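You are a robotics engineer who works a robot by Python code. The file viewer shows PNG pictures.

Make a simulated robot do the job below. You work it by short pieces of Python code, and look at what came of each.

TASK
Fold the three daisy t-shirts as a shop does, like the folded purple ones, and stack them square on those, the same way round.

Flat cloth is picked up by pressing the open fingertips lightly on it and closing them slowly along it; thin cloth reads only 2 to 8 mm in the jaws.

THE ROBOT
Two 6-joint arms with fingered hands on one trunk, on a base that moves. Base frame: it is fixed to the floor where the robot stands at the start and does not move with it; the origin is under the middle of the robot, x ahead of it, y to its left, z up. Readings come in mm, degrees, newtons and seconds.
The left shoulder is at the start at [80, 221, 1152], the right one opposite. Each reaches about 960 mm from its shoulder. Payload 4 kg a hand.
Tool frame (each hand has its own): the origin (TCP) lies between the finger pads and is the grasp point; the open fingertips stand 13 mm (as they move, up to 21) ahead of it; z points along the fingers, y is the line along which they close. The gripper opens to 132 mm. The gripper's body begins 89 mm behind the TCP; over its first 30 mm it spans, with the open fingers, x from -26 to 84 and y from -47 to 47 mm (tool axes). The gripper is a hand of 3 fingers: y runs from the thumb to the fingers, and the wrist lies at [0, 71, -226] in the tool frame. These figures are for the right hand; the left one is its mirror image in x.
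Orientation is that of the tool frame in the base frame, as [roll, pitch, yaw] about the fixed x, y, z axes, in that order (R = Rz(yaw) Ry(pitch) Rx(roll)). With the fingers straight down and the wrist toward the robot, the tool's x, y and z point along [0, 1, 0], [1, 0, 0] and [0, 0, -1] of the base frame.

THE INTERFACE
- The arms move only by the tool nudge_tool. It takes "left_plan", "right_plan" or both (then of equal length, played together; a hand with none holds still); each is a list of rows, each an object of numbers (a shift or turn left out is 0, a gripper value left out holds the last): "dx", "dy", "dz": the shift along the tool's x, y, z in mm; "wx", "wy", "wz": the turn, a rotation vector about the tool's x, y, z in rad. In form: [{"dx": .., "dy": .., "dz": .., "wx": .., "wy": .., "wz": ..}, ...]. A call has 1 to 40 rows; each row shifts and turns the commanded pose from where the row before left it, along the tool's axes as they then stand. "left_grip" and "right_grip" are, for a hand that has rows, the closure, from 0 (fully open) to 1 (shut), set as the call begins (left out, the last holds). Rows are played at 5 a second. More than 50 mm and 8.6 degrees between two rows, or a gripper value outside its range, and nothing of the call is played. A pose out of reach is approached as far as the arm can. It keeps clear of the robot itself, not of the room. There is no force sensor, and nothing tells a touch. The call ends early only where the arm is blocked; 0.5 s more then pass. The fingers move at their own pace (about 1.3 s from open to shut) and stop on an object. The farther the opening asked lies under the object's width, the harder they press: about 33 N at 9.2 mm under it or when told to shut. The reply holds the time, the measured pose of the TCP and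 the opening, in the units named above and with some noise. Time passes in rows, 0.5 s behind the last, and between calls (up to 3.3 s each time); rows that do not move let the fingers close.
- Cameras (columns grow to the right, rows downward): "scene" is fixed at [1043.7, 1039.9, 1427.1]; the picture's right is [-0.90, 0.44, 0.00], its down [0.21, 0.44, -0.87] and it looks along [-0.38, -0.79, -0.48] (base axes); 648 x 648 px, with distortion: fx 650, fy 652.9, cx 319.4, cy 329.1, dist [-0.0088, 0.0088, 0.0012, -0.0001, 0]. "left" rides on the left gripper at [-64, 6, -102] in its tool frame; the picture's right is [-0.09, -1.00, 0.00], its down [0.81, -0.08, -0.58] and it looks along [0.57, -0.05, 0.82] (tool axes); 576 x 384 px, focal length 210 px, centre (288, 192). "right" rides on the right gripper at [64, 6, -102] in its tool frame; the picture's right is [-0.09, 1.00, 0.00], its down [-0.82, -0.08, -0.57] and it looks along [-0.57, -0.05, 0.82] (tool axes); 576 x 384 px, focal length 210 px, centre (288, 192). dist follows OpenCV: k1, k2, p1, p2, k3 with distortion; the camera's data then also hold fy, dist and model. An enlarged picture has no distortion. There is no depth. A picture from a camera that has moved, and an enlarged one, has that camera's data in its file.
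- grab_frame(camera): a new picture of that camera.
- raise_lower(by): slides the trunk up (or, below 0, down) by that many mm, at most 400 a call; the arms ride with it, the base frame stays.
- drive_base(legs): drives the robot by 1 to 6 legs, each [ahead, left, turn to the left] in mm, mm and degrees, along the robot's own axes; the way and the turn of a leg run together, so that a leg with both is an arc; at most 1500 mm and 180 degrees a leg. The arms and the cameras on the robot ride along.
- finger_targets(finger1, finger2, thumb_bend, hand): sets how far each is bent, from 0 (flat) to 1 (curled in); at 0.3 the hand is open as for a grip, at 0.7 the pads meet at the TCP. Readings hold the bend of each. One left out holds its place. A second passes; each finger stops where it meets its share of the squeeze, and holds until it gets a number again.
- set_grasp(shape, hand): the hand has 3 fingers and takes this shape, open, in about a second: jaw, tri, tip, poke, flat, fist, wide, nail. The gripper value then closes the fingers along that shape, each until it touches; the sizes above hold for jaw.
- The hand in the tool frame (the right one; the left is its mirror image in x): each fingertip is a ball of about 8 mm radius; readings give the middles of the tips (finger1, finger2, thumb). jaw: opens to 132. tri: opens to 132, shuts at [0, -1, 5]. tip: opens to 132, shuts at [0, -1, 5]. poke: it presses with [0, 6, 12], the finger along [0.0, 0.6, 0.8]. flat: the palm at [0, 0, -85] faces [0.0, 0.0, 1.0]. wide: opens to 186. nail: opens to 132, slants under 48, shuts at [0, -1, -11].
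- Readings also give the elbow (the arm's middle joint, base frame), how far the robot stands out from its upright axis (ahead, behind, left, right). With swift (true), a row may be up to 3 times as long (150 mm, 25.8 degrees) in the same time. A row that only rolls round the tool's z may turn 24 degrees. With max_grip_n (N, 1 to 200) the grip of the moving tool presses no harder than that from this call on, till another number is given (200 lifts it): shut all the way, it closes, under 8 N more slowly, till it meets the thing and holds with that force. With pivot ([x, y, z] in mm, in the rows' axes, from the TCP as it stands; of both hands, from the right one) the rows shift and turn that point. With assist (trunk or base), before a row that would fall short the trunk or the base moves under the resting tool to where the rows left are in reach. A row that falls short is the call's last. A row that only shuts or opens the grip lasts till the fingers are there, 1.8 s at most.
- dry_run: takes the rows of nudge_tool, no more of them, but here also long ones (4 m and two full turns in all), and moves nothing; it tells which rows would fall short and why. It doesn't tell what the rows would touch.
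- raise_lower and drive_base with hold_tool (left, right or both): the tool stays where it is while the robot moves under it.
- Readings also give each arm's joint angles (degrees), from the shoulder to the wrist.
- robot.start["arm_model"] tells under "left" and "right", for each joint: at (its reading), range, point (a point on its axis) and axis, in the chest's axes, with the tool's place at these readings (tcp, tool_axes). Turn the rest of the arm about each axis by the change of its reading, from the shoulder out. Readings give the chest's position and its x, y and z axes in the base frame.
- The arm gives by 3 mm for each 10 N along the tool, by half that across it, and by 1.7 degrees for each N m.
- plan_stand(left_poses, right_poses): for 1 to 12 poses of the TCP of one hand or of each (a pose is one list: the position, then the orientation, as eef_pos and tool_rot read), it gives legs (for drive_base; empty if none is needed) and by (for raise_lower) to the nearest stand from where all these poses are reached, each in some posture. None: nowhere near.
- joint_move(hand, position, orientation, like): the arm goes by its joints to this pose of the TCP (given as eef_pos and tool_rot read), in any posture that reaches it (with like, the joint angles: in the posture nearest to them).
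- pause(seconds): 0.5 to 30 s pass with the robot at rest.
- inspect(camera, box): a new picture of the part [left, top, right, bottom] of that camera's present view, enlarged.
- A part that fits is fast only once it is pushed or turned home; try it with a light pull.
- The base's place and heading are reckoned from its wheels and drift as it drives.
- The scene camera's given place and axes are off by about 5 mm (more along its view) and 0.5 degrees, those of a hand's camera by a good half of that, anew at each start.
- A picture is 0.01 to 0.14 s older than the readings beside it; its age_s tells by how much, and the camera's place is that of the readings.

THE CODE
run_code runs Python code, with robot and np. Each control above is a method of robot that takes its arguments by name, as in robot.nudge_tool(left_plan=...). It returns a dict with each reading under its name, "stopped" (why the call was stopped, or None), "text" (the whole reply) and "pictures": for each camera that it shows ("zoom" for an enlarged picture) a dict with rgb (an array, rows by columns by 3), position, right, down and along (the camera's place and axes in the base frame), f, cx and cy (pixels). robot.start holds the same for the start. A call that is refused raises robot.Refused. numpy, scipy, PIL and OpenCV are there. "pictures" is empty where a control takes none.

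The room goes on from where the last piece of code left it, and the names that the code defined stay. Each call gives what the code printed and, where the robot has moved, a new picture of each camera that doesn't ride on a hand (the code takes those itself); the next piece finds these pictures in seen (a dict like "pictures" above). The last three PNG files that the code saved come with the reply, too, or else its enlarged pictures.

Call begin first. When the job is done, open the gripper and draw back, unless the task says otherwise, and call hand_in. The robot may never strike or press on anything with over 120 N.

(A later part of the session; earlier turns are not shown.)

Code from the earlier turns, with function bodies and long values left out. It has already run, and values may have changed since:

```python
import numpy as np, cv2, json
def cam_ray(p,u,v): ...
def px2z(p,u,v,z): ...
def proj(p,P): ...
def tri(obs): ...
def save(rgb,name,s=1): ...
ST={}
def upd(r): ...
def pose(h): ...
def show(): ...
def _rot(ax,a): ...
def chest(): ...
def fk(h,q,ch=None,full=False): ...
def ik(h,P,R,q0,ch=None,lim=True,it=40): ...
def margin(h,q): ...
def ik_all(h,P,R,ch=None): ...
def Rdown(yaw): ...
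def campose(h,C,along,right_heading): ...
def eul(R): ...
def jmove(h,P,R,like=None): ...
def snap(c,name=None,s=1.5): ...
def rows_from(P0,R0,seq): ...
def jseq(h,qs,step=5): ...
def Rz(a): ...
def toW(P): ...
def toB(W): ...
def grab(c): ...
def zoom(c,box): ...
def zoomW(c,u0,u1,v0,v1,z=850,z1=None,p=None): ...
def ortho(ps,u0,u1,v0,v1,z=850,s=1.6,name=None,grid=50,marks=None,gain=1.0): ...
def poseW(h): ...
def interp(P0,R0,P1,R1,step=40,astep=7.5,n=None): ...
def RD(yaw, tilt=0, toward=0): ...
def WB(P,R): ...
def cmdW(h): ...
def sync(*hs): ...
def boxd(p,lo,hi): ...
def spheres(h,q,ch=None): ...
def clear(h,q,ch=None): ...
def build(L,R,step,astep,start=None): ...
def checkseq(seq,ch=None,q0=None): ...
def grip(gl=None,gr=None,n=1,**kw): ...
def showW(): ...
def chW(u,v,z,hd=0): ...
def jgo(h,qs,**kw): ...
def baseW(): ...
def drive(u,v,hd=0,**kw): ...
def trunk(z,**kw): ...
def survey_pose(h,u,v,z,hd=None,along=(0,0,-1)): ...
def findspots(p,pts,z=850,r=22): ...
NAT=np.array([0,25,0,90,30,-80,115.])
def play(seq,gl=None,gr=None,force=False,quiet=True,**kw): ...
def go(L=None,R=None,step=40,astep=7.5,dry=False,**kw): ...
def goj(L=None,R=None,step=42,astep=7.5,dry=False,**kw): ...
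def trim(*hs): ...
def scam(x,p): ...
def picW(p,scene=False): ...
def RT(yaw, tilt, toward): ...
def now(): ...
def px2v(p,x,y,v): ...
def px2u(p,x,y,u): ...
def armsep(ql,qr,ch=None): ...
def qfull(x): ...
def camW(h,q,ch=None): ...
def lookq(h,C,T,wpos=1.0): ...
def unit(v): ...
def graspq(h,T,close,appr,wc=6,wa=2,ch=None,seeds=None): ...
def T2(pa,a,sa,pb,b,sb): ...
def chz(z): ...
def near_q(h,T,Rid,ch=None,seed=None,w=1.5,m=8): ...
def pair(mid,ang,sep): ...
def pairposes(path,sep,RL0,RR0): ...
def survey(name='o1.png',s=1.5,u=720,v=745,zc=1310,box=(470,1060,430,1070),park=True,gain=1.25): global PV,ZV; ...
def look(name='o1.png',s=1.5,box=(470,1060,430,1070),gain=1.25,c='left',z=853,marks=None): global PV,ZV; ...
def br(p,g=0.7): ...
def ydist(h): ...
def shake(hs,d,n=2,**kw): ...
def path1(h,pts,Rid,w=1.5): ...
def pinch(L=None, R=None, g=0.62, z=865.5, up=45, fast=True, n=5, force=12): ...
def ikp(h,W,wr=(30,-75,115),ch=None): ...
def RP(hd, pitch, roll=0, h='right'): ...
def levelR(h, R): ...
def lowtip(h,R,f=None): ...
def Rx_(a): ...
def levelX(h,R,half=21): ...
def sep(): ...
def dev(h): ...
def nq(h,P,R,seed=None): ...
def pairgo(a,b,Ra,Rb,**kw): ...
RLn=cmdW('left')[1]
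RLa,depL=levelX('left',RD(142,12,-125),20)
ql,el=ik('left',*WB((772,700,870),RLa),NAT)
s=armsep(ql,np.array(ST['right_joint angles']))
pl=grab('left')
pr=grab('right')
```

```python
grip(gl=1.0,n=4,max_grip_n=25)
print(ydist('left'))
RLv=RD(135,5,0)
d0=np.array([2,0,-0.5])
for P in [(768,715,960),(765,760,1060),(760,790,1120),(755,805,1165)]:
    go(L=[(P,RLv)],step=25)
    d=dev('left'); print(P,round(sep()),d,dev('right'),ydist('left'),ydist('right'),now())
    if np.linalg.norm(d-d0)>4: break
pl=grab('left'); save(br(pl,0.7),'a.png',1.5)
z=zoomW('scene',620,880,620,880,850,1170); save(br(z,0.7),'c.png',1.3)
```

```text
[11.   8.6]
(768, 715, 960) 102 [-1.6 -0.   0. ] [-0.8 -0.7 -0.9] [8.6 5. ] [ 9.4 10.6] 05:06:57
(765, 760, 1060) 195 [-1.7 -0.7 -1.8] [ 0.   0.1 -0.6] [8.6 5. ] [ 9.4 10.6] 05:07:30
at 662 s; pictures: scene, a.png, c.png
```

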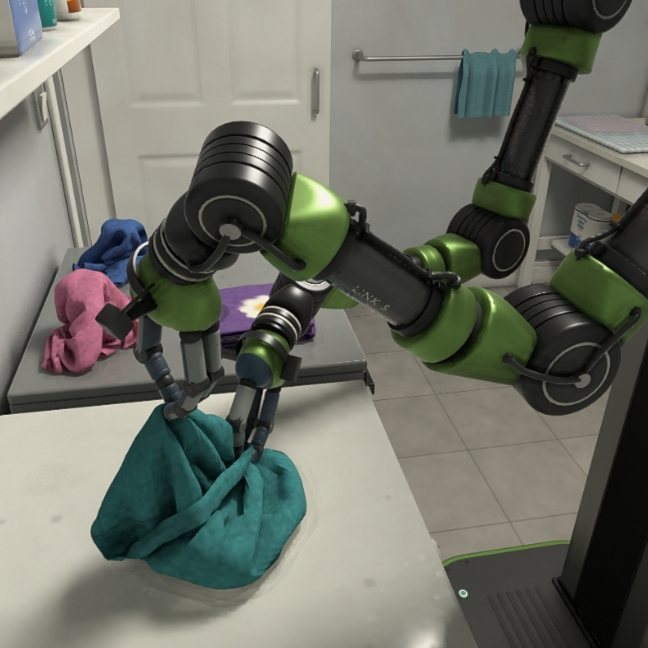

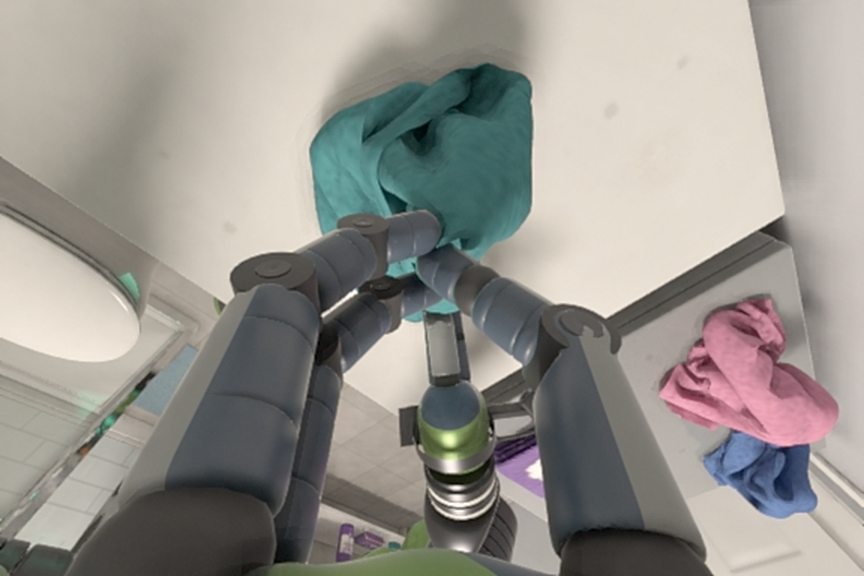

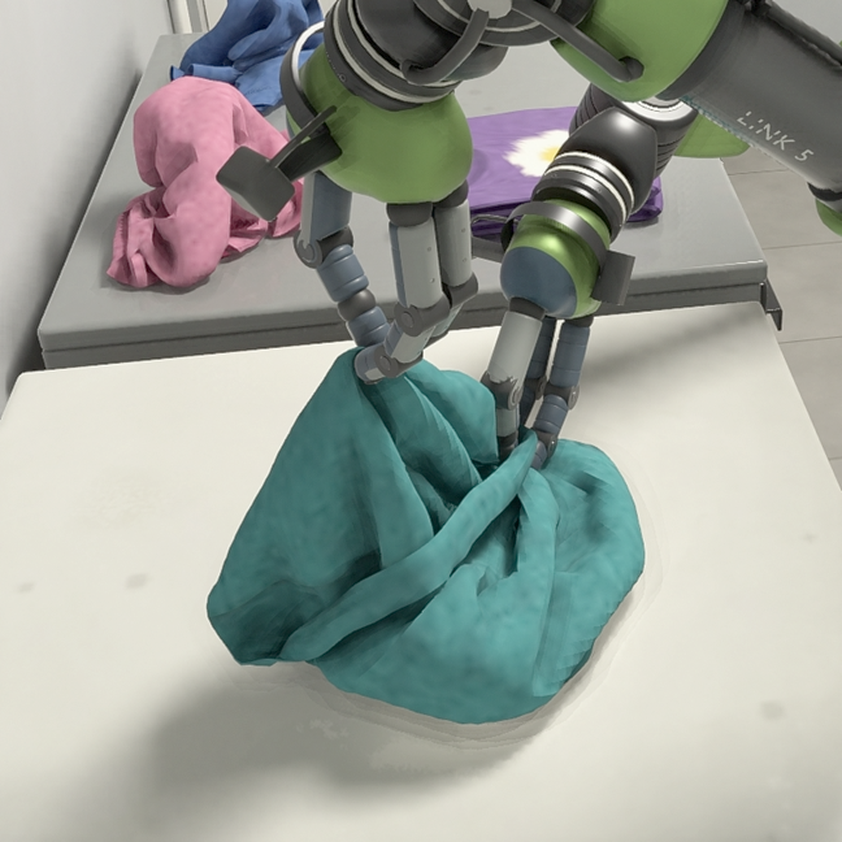

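```python
d0=np.array([-1.7,-0.5,-1.2]); r0=np.array([0,0,-0.6])
for P in [(760,800,1120),(760,825,1150),(760,845,1175),(760,865,1195)]:
    go(L=[(P,RLv)],step=25)
    d=dev('left'); print(P,round(sep()),d,dev('right'),ydist('left'),ydist('right'),now())
    if np.linalg.norm(d-d0)+np.linalg.norm(dev('right')-r0)>5: break
pl=grab('left'); save(br(pl,0.7),'a.png',1.5)
z=zoomW('scene',620,880,620,880,850,1200); save(br(z,0.7),'c.png',1.3)
```

```text
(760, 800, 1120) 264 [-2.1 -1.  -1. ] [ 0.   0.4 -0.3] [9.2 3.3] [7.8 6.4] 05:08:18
dev left [-1.3 -3.6 -5.7]
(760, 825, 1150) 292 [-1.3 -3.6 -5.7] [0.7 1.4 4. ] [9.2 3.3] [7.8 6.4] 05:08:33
at 666 s; pictures: scene, a.png, c.png
```

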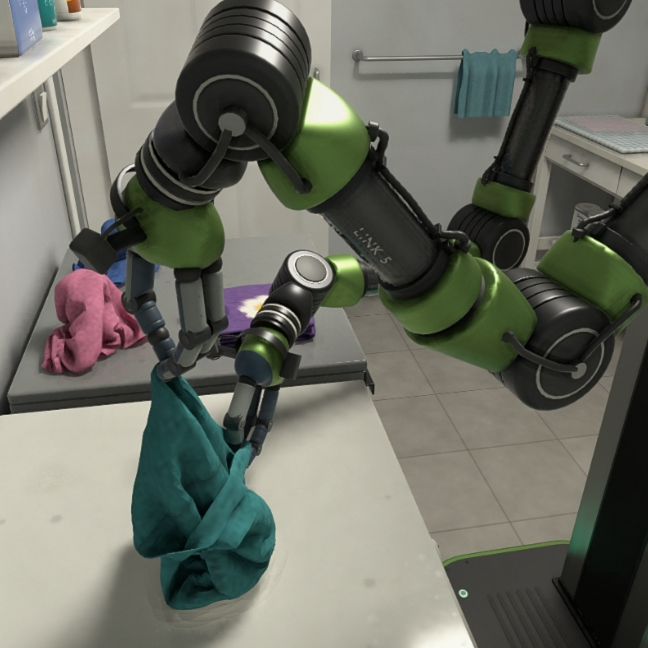

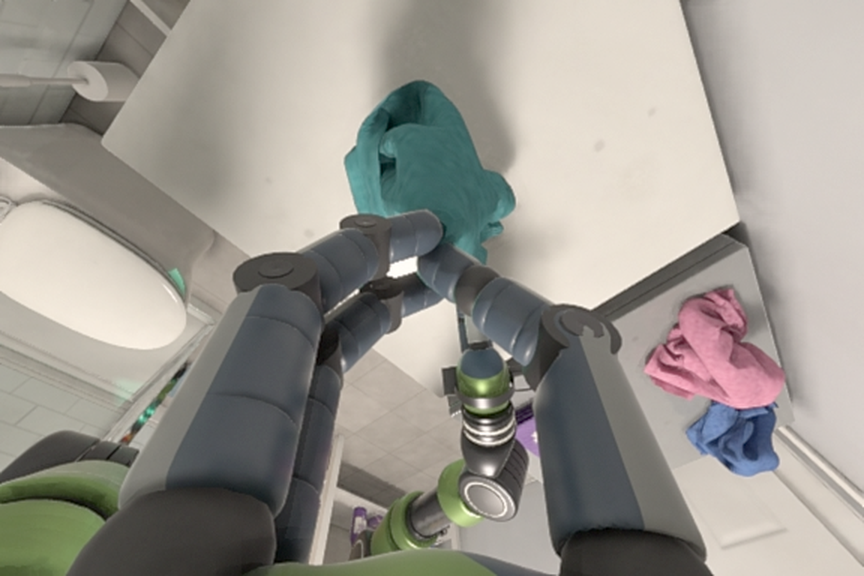

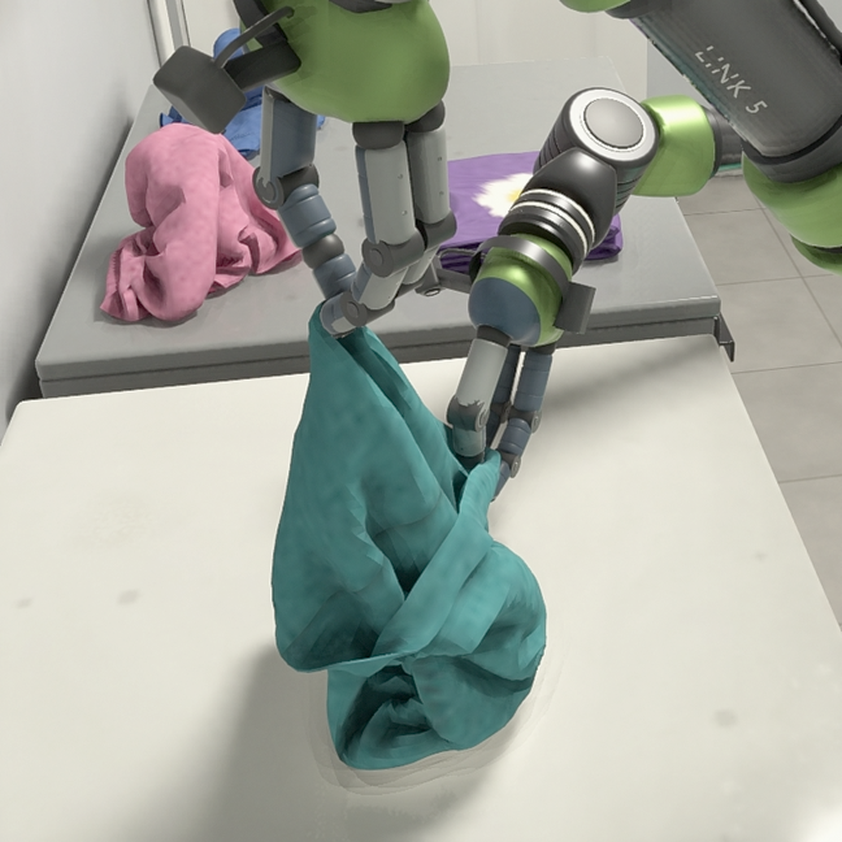

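```python
RRh=RD(-110,30,55)
go(L=[((755,830,1090),RLv),((745,860,980),RLv),((740,870,895),RLv)],R=[((700,650,915),RD(-118,34,55)),((695,620,910),RRh),((690,600,890),RRh)],step=30)
print(sep(),dev('right'))
grip(gl=0.6,n=2)
go(L=[((742,880,960),RLv)],step=30)
goj(L=((690,770,1000),RD(120,25,-20)),gl=0.1)
pl=grab('left'); save(br(pl,0.7),'a.png',1.5)
z=zoomW('left',620,850,600,900,860,880,pl)
ortho([pl,z],600,860,570,910,z=875,s=3.2,name='o1.png',grid=25,gain=1.5)
print(now())
```

```text
271.604620726526 [-0.6  0.8  0.1]
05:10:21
at 672 s; pictures: scene, a.png, o1.png
```

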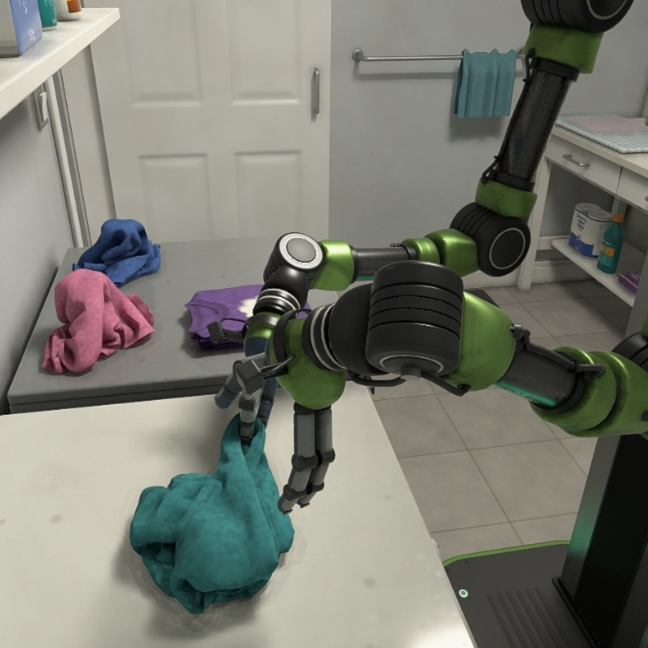

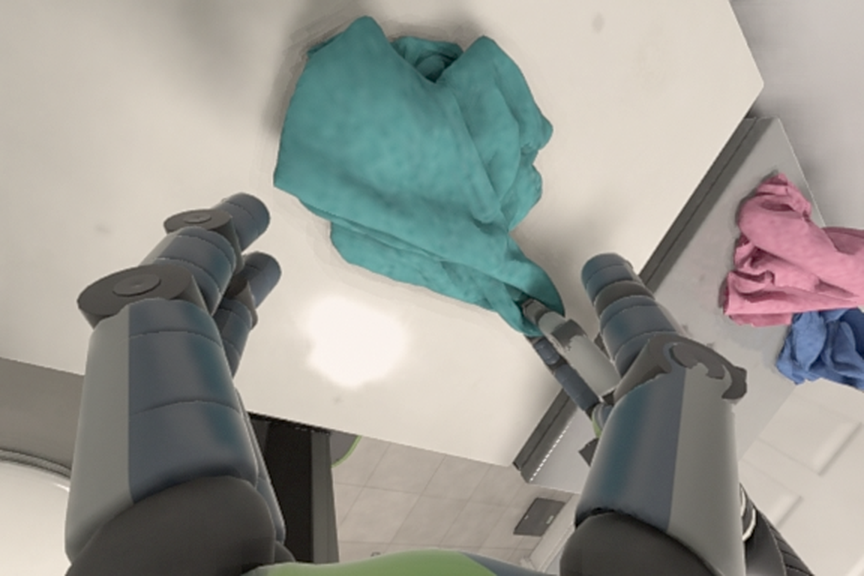

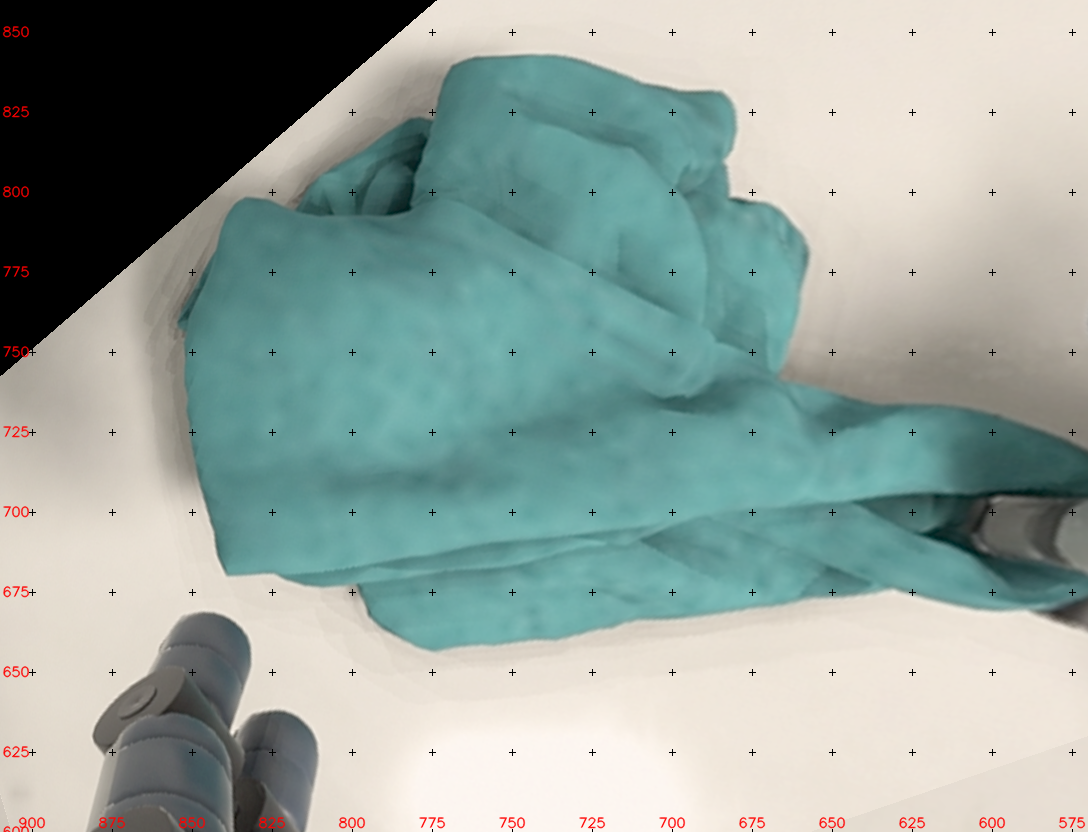

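```python
p1=z
goj(L=((640,770,940),RD(100,50,-10)))
pl=grab('left'); save(br(pl,0.65),'a.png',2)
pr=grab('right'); save(br(pr,0.7),'b.png',1.5)
```

```text
at 674 s; pictures: scene, a.png, b.png
```

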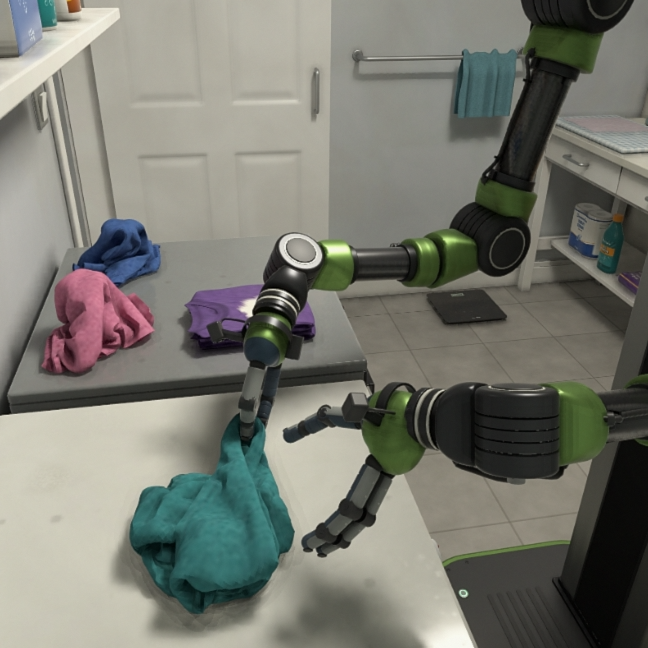

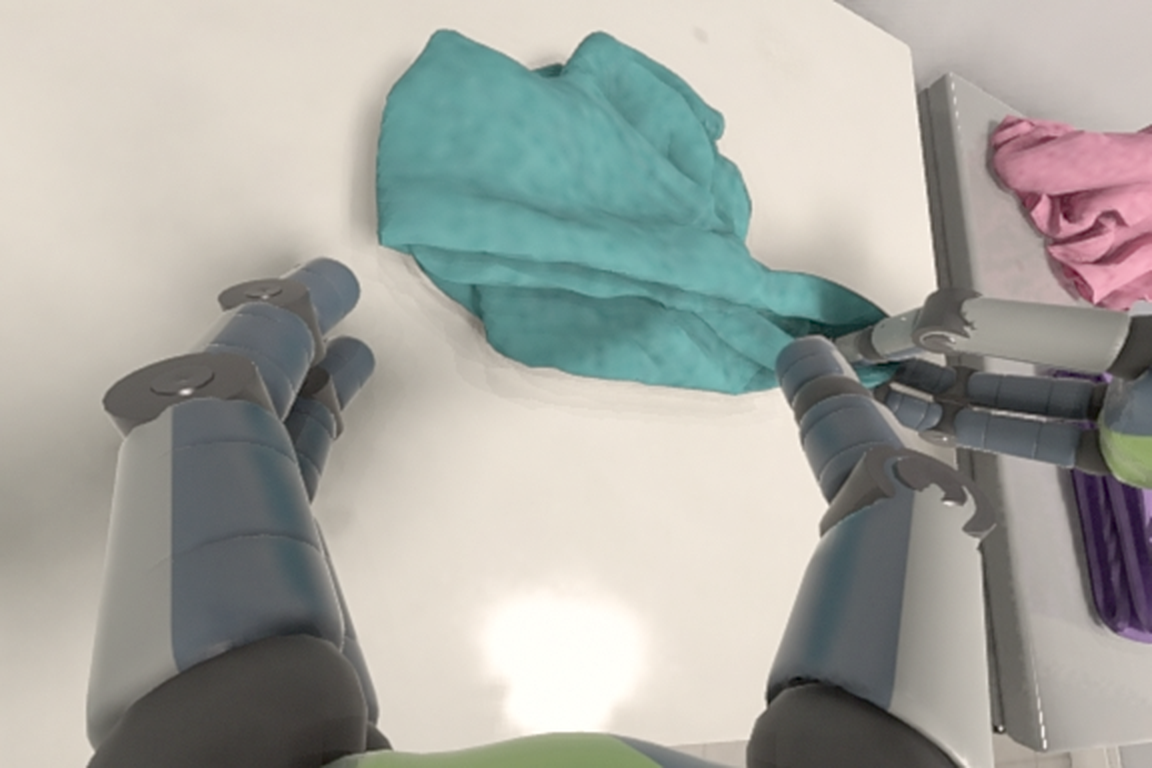

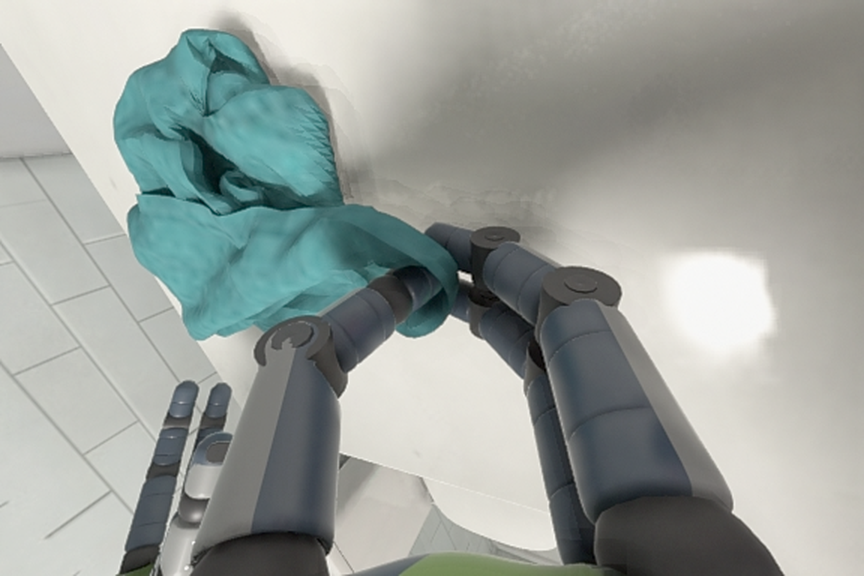

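```python
def ray(p,x,y):
    d=np.array(p['along'])+(x-p['cx'])/p['f']*np.array(p['right'])+(y-p['cy'])/p['f']*np.array(p['down'])
    return np.array(p['position'],float),d/np.linalg.norm(d)
def TO(p1,uvz,p2,xy,s):
    a=proj(p1,np.array(uvz,float)); a=np.ravel(a)
    return T2(p1,(a[0],a[1]),1,p2,xy,s)
TO(p1,(681,839,875),pl,(380,245),2)
TO(p1,(798,834,875),pl,(440,31),2)
TO(p1,(691,710,875),pl,(662,305),2)
TO(p1,(658,775,875),pl,(495,352),2)
```

```text
[682.8 836.9 897.1] [0.8, 0.8]
[788.9 834.1 895.5] [0.9, 0.9]
[691.5 719.  894. ] [0.4, 0.4]
[658.2 782.3 882.9] [5.6, 5.6]
at 674 s; pictures: none, as the robot has not moved
```

```python
RLa=RD(150,0,0)
go(L=[((650,790,985),RD(115,30,-10))])
pinch(L=(695,826,RLa,890),g=0.68,up=60,n=4,force=25)
go(L=[((680,835,980),RLa),((650,840,1060),RD(140,10,0)),((700,850,990),RD(140,10,0)),((810,855,900),RD(135,10,0))],
   R=[((670,600,930),RRh),((640,590,1030),RRh),((690,595,970),RRh),((790,595,895),RRh)],step=35)
print(sep(),dev('right'),ydist('left'),ydist('right'),now())
pl=grab('left'); pr=grab('right')
save(np.hstack([br(pl,0.7),br(pr,0.7)]),'a.png',1.4)
```

```text
left [694.3 826.9 889.5] [16.6 15.4] 0.1
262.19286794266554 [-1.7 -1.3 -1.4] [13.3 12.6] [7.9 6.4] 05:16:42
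at 685 s; pictures: scene, a.png
```

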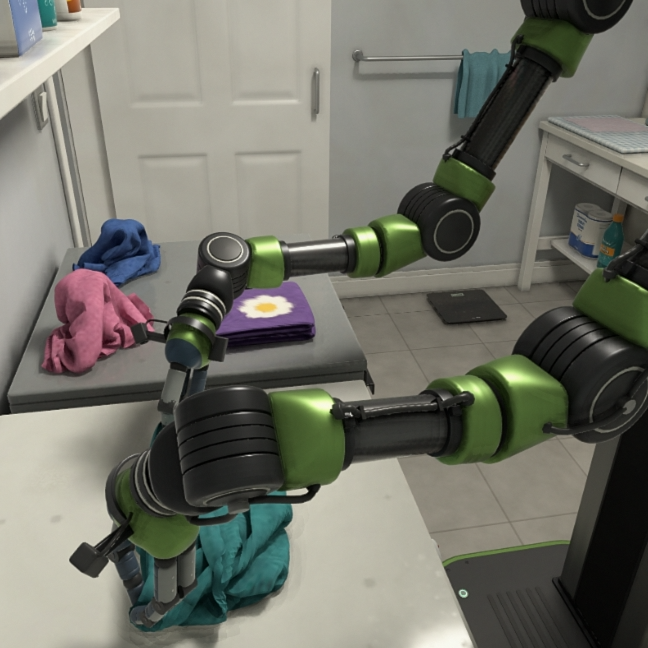

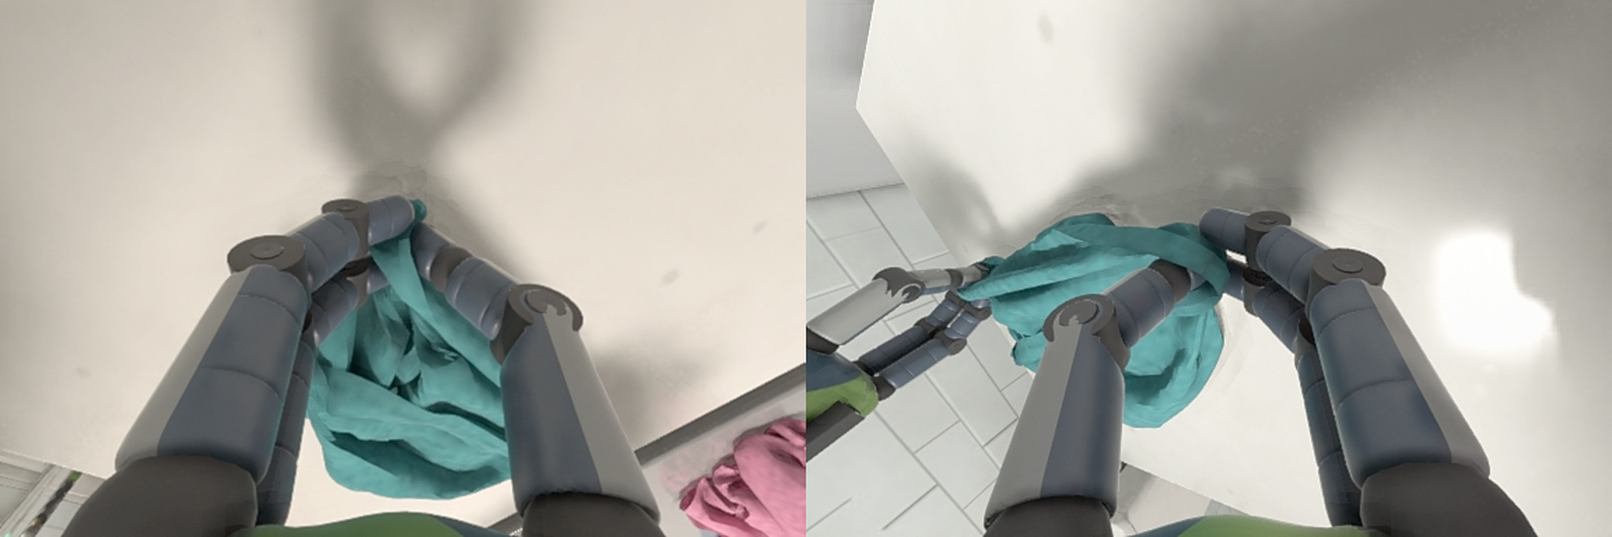

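```python
RLn=cmdW('left')[1]
go(L=[((830,860,885),RLn)],step=20)
grip(gl=0.6,n=2)
go(L=[((835,870,960),RLn)],step=30)
goj(L=((700,770,990),RD(110,25,-10)),gl=0.1)
pl=grab('left'); 
z=zoomW('left',640,860,620,900,860,890,pl); p1=z; save(br(z,0.65),'a.png',1.6)
ortho([pl,z],620,880,590,910,z=885,s=3.4,name='o1.png',grid=25,gain=1.5)
print(now())
```

```text
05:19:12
at 691 s; pictures: scene, a.png, o1.png
```

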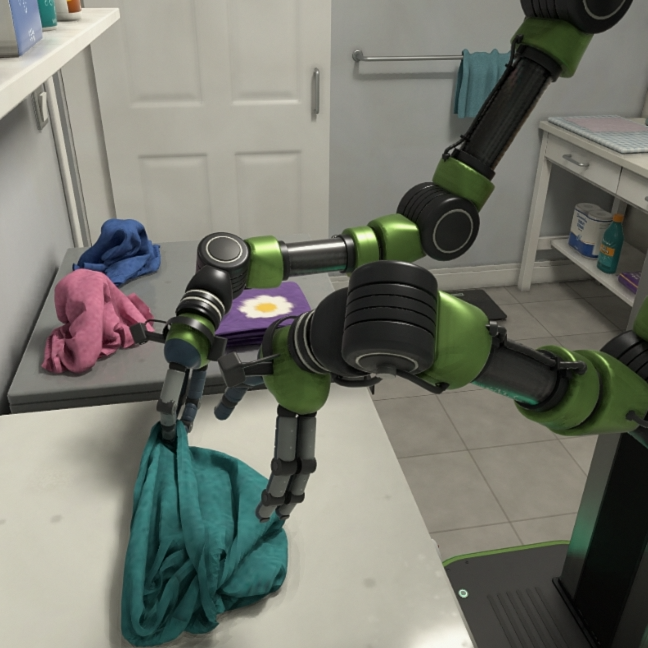

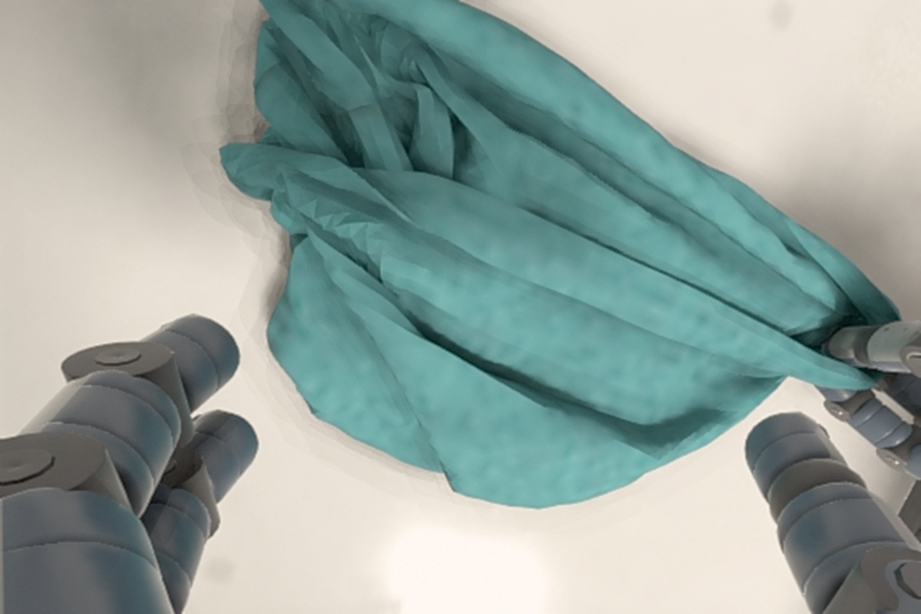

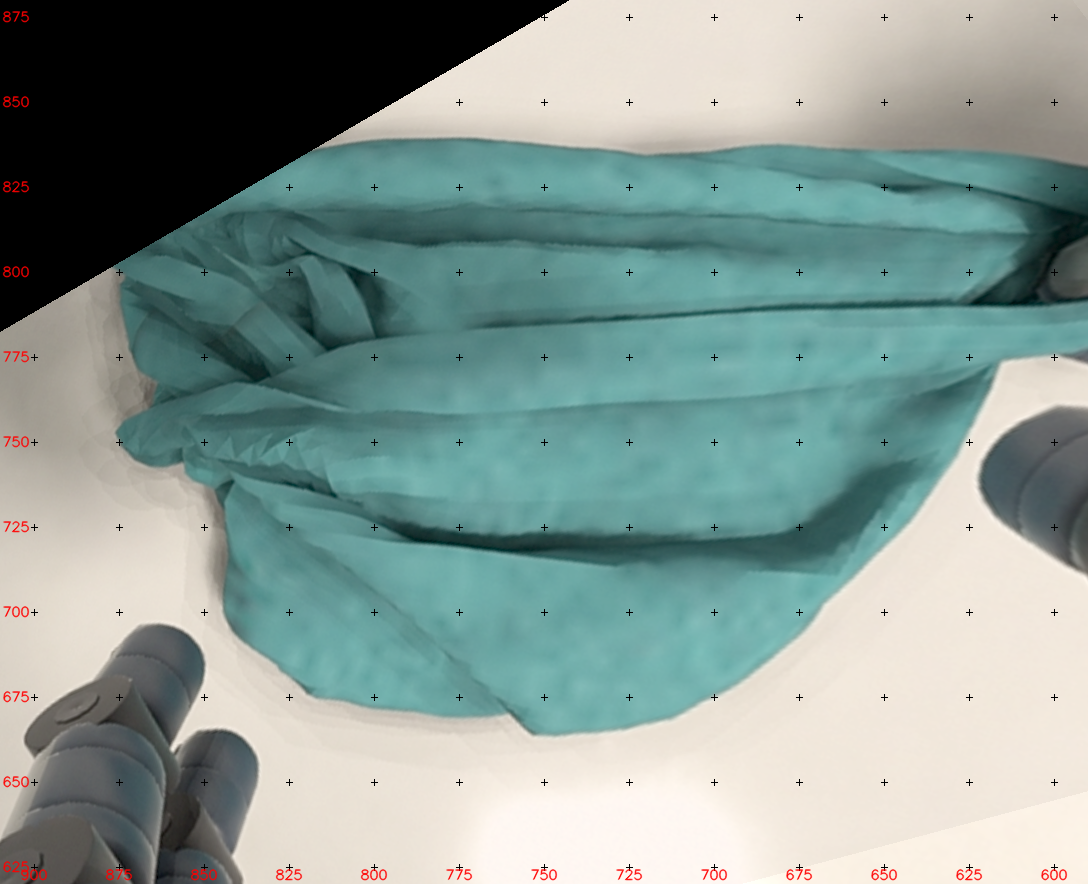

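```python
pA=zoomW('left',760,830,780,870,870,895)
goj(L=((770,820,945),RD(100,15,0)),gl=0.6)
pB=zoomW('left',760,830,780,870,870,895)
save(np.hstack([br(pA,0.6),br(pB,0.6)]),'a.png',1.3)
```

```text
at 692 s; pictures: scene, a.png
```

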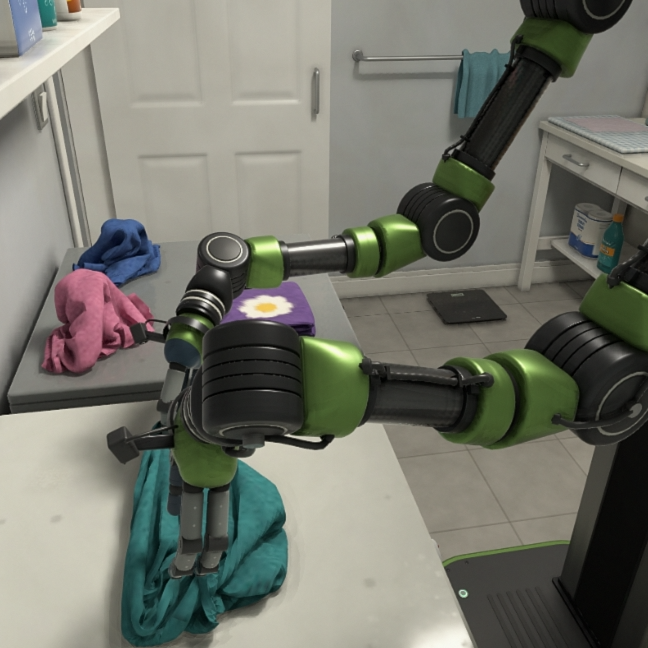

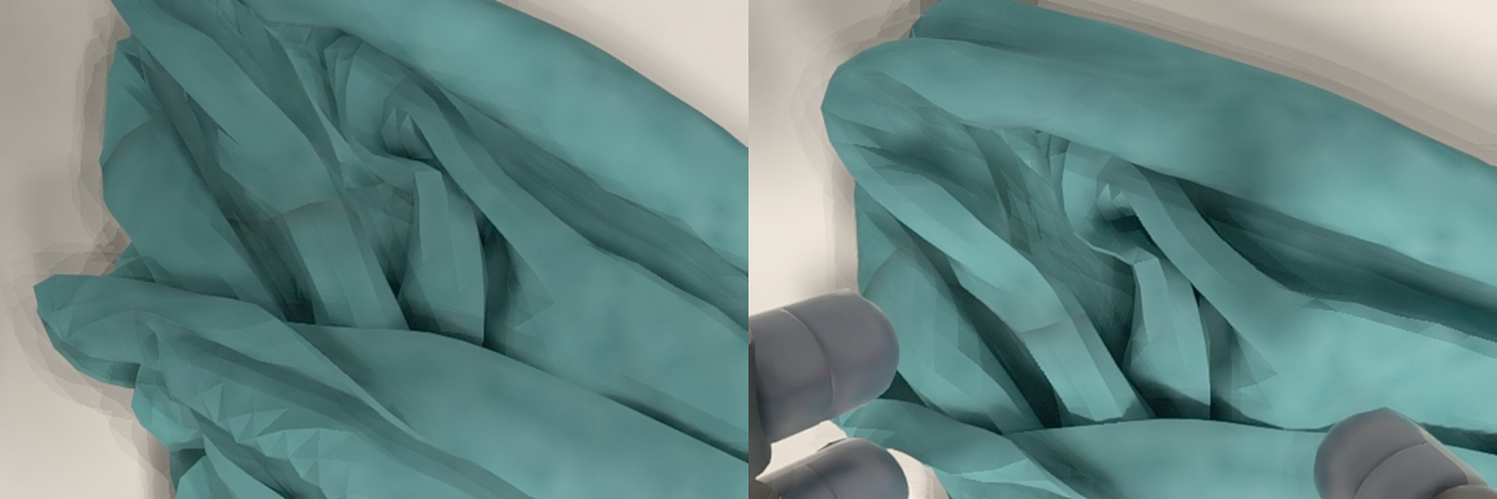

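```python
T2(pA,(417,172),1.3,pB,(385,264),1.3)
T2(pA,(283,216),1.3,pB,(273,335),1.3)
T2(pA,(338,203),1.3,pB,(335,316),1.3)
T2(pA,(288,322),1.3,pB,(256,435),1.3)
ortho([pB],750,850,770,880,z=885,s=8,name='o1.png',grid=10,gain=1.6)
```

```text
[798.6 821.7 894.2] [0.6, 0.6]
[780.4 839.8 895.6] [0.2, 0.2]
[786.5 830.5 897.8] [1.2, 1.2]
[762.5 835.9 901.1] [3.2, 3.2]
at 692 s; pictures: o1.png
```

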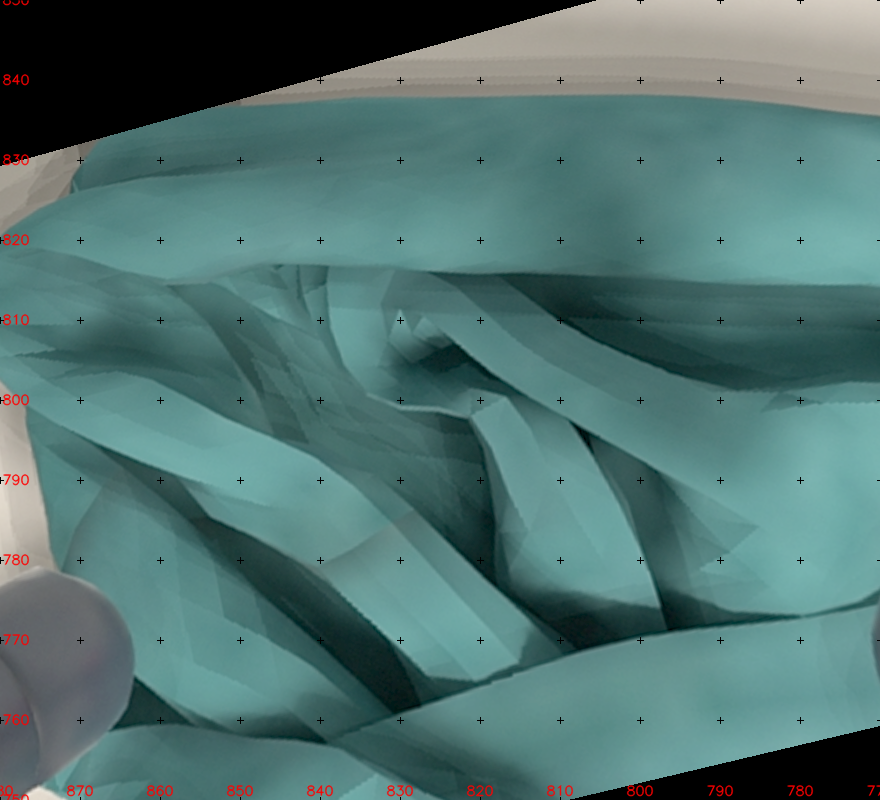

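```python
RLa=RD(105,4,0)
go(L=[((790,813,925),RLa)],gl=0.8)
go(L=[((790,813,891),RLa)],step=15)
pl=grab('left'); save(br(pl,0.7),'a.png',1.5)
grip(gl=1.0,n=4,max_grip_n=25)
print(ydist('left'))
r0=dev('right')
for P in [(785,815,960),(770,830,1040),(760,850,1090)]:
    go(L=[(P,RD(115,8,0))],step=25)
    print(P,round(sep()),dev('left'),dev('right'),ydist('left'),ydist('right'),now())
    if np.linalg.norm(dev('right')-r0)>3.5: break
pl=grab('left'); save(br(pl,0.7),'b.png',1.5)
z=zoomW('scene',620,880,560,880,850,1120); save(br(z,0.7),'c.png',1.3)
```

```text
[14.3 15.9]
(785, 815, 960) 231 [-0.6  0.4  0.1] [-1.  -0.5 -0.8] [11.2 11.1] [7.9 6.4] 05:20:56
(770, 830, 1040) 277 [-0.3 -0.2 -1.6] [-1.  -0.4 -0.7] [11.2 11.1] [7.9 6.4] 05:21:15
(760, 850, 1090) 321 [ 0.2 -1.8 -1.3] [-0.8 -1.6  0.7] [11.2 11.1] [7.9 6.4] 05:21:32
at 700 s; pictures: scene, a.png, b.png, c.png
```

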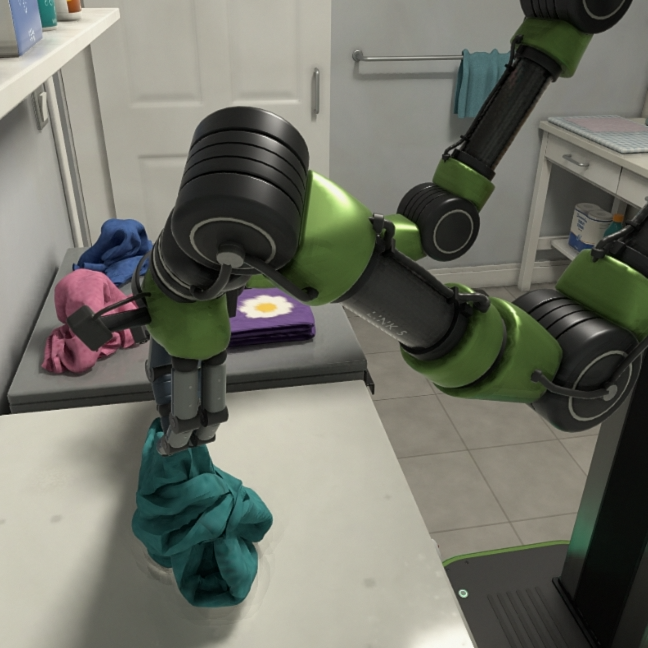

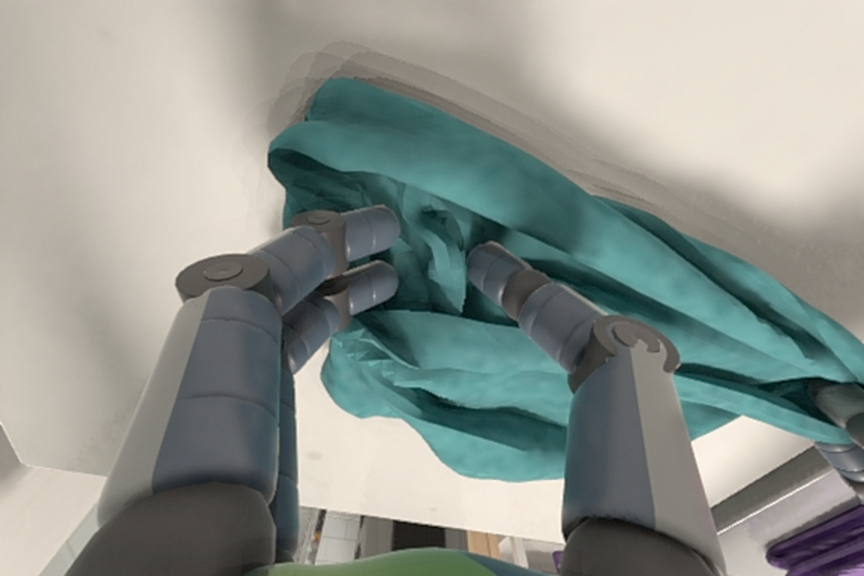

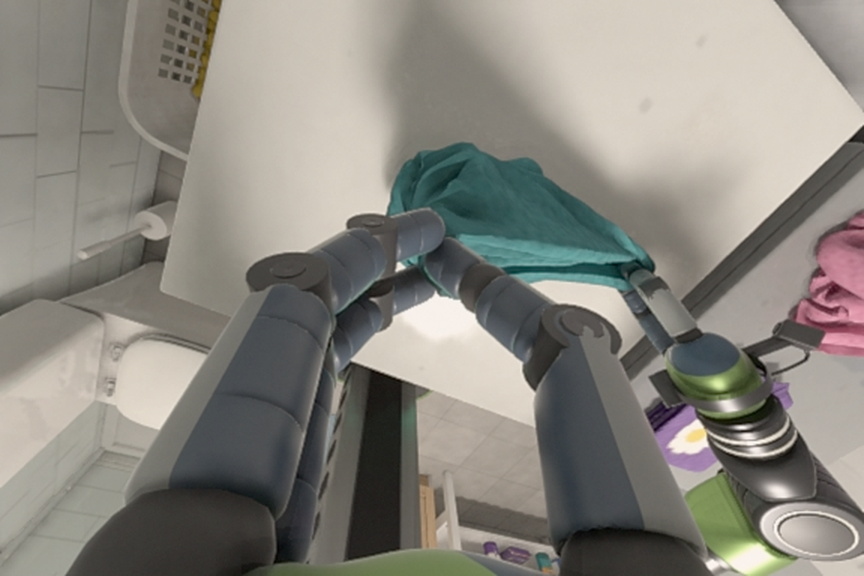

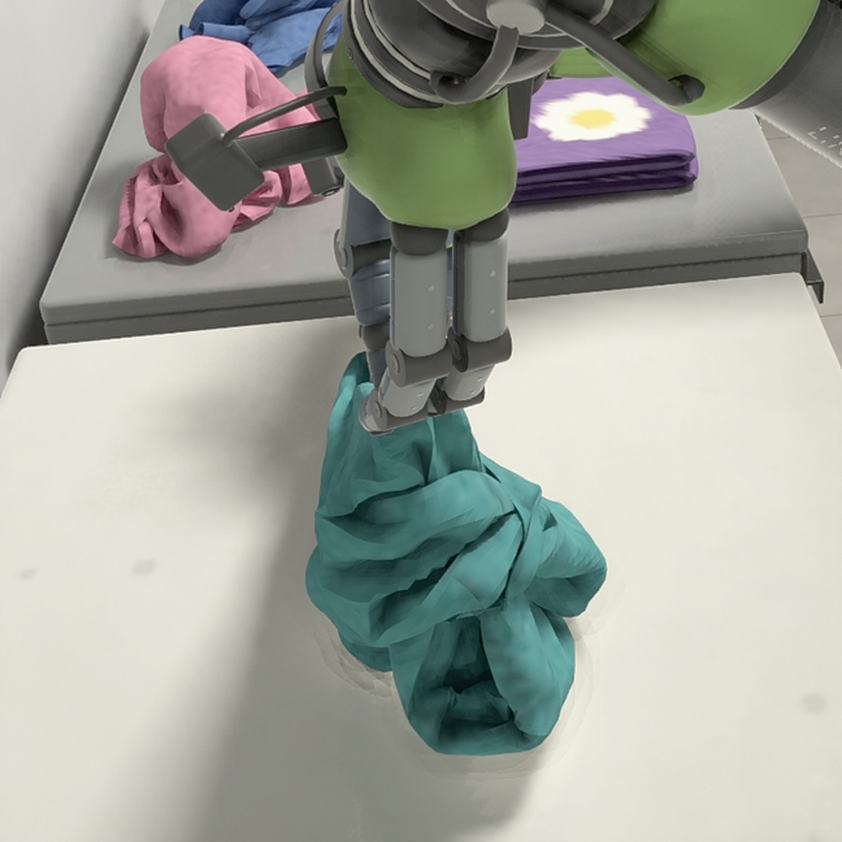

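```python
for P in [(755,865,1120),(750,880,1150),(750,895,1180),(745,915,1200)]:
    go(L=[(P,RD(118,14,0))],step=25)
    print(P,round(sep()),dev('left'),dev('right'),ydist('left'),ydist('right'),now())
    if np.linalg.norm(dev('right')-r0)>4.5: break
pl=grab('left'); save(br(pl,0.7),'b.png',1.5)
z=zoomW('scene',620,880,560,880,850,1200); save(br(z,0.7),'c.png',1.3)
```

```text
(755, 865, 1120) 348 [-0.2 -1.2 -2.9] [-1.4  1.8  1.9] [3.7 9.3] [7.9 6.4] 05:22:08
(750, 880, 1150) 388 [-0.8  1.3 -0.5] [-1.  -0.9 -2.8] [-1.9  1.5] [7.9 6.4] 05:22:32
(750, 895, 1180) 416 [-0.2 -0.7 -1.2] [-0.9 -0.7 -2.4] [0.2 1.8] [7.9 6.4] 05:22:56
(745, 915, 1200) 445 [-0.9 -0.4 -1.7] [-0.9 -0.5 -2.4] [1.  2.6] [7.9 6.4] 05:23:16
at 710 s; pictures: scene, b.png, c.png
```

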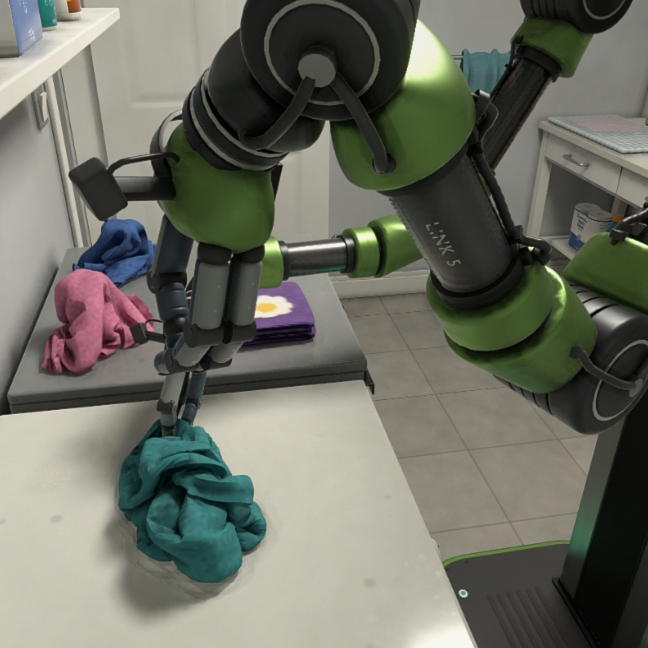

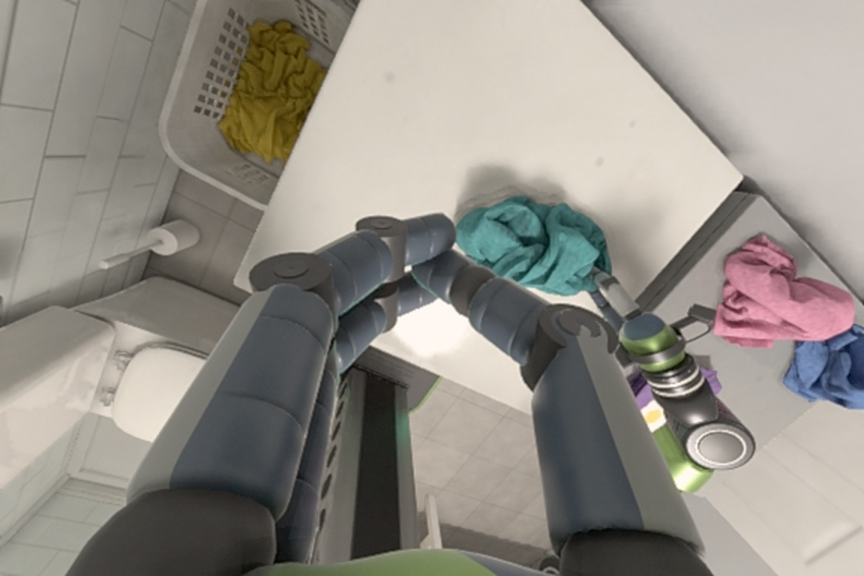

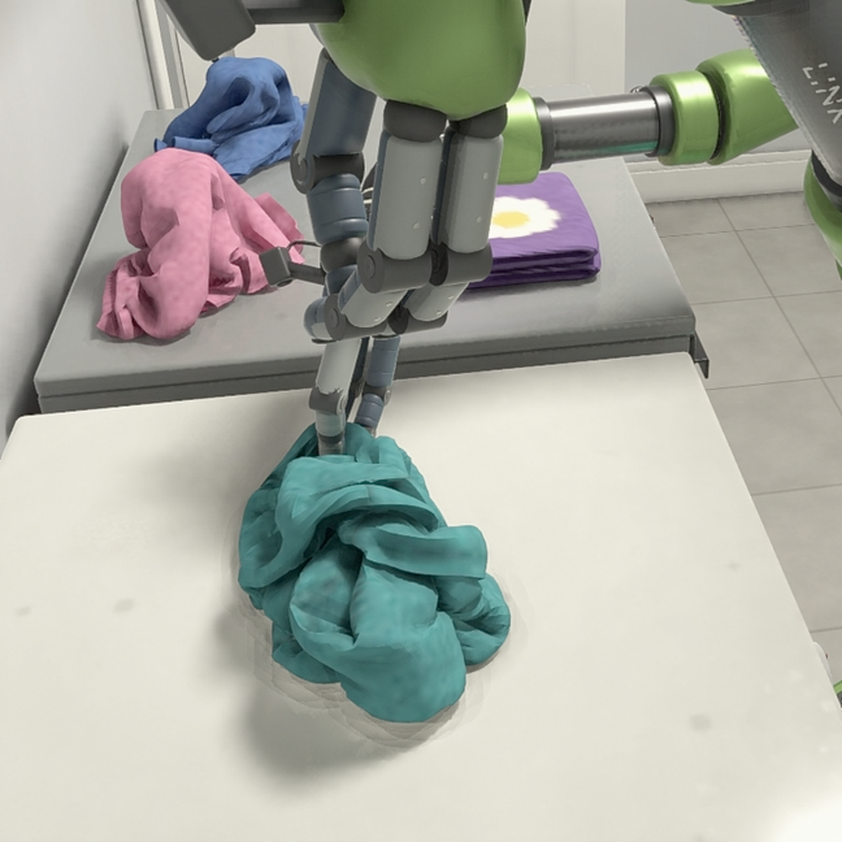

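```python
goj(L=((700,760,1030),RD(110,25,-10)),gl=0.1)
pl=grab('left'); 
z=zoomW('left',660,880,560,860,860,930,pl); p1=z; save(br(z,0.65),'a.png',1.8)
pr=grab('right'); save(br(pr,0.7),'b.png',1.5)
z=zoomW('scene',660,860,600,820,850,950); save(br(z,0.65),'c.png',1.3)
```

```text
at 715 s; pictures: scene, a.png, b.png, c.png
```

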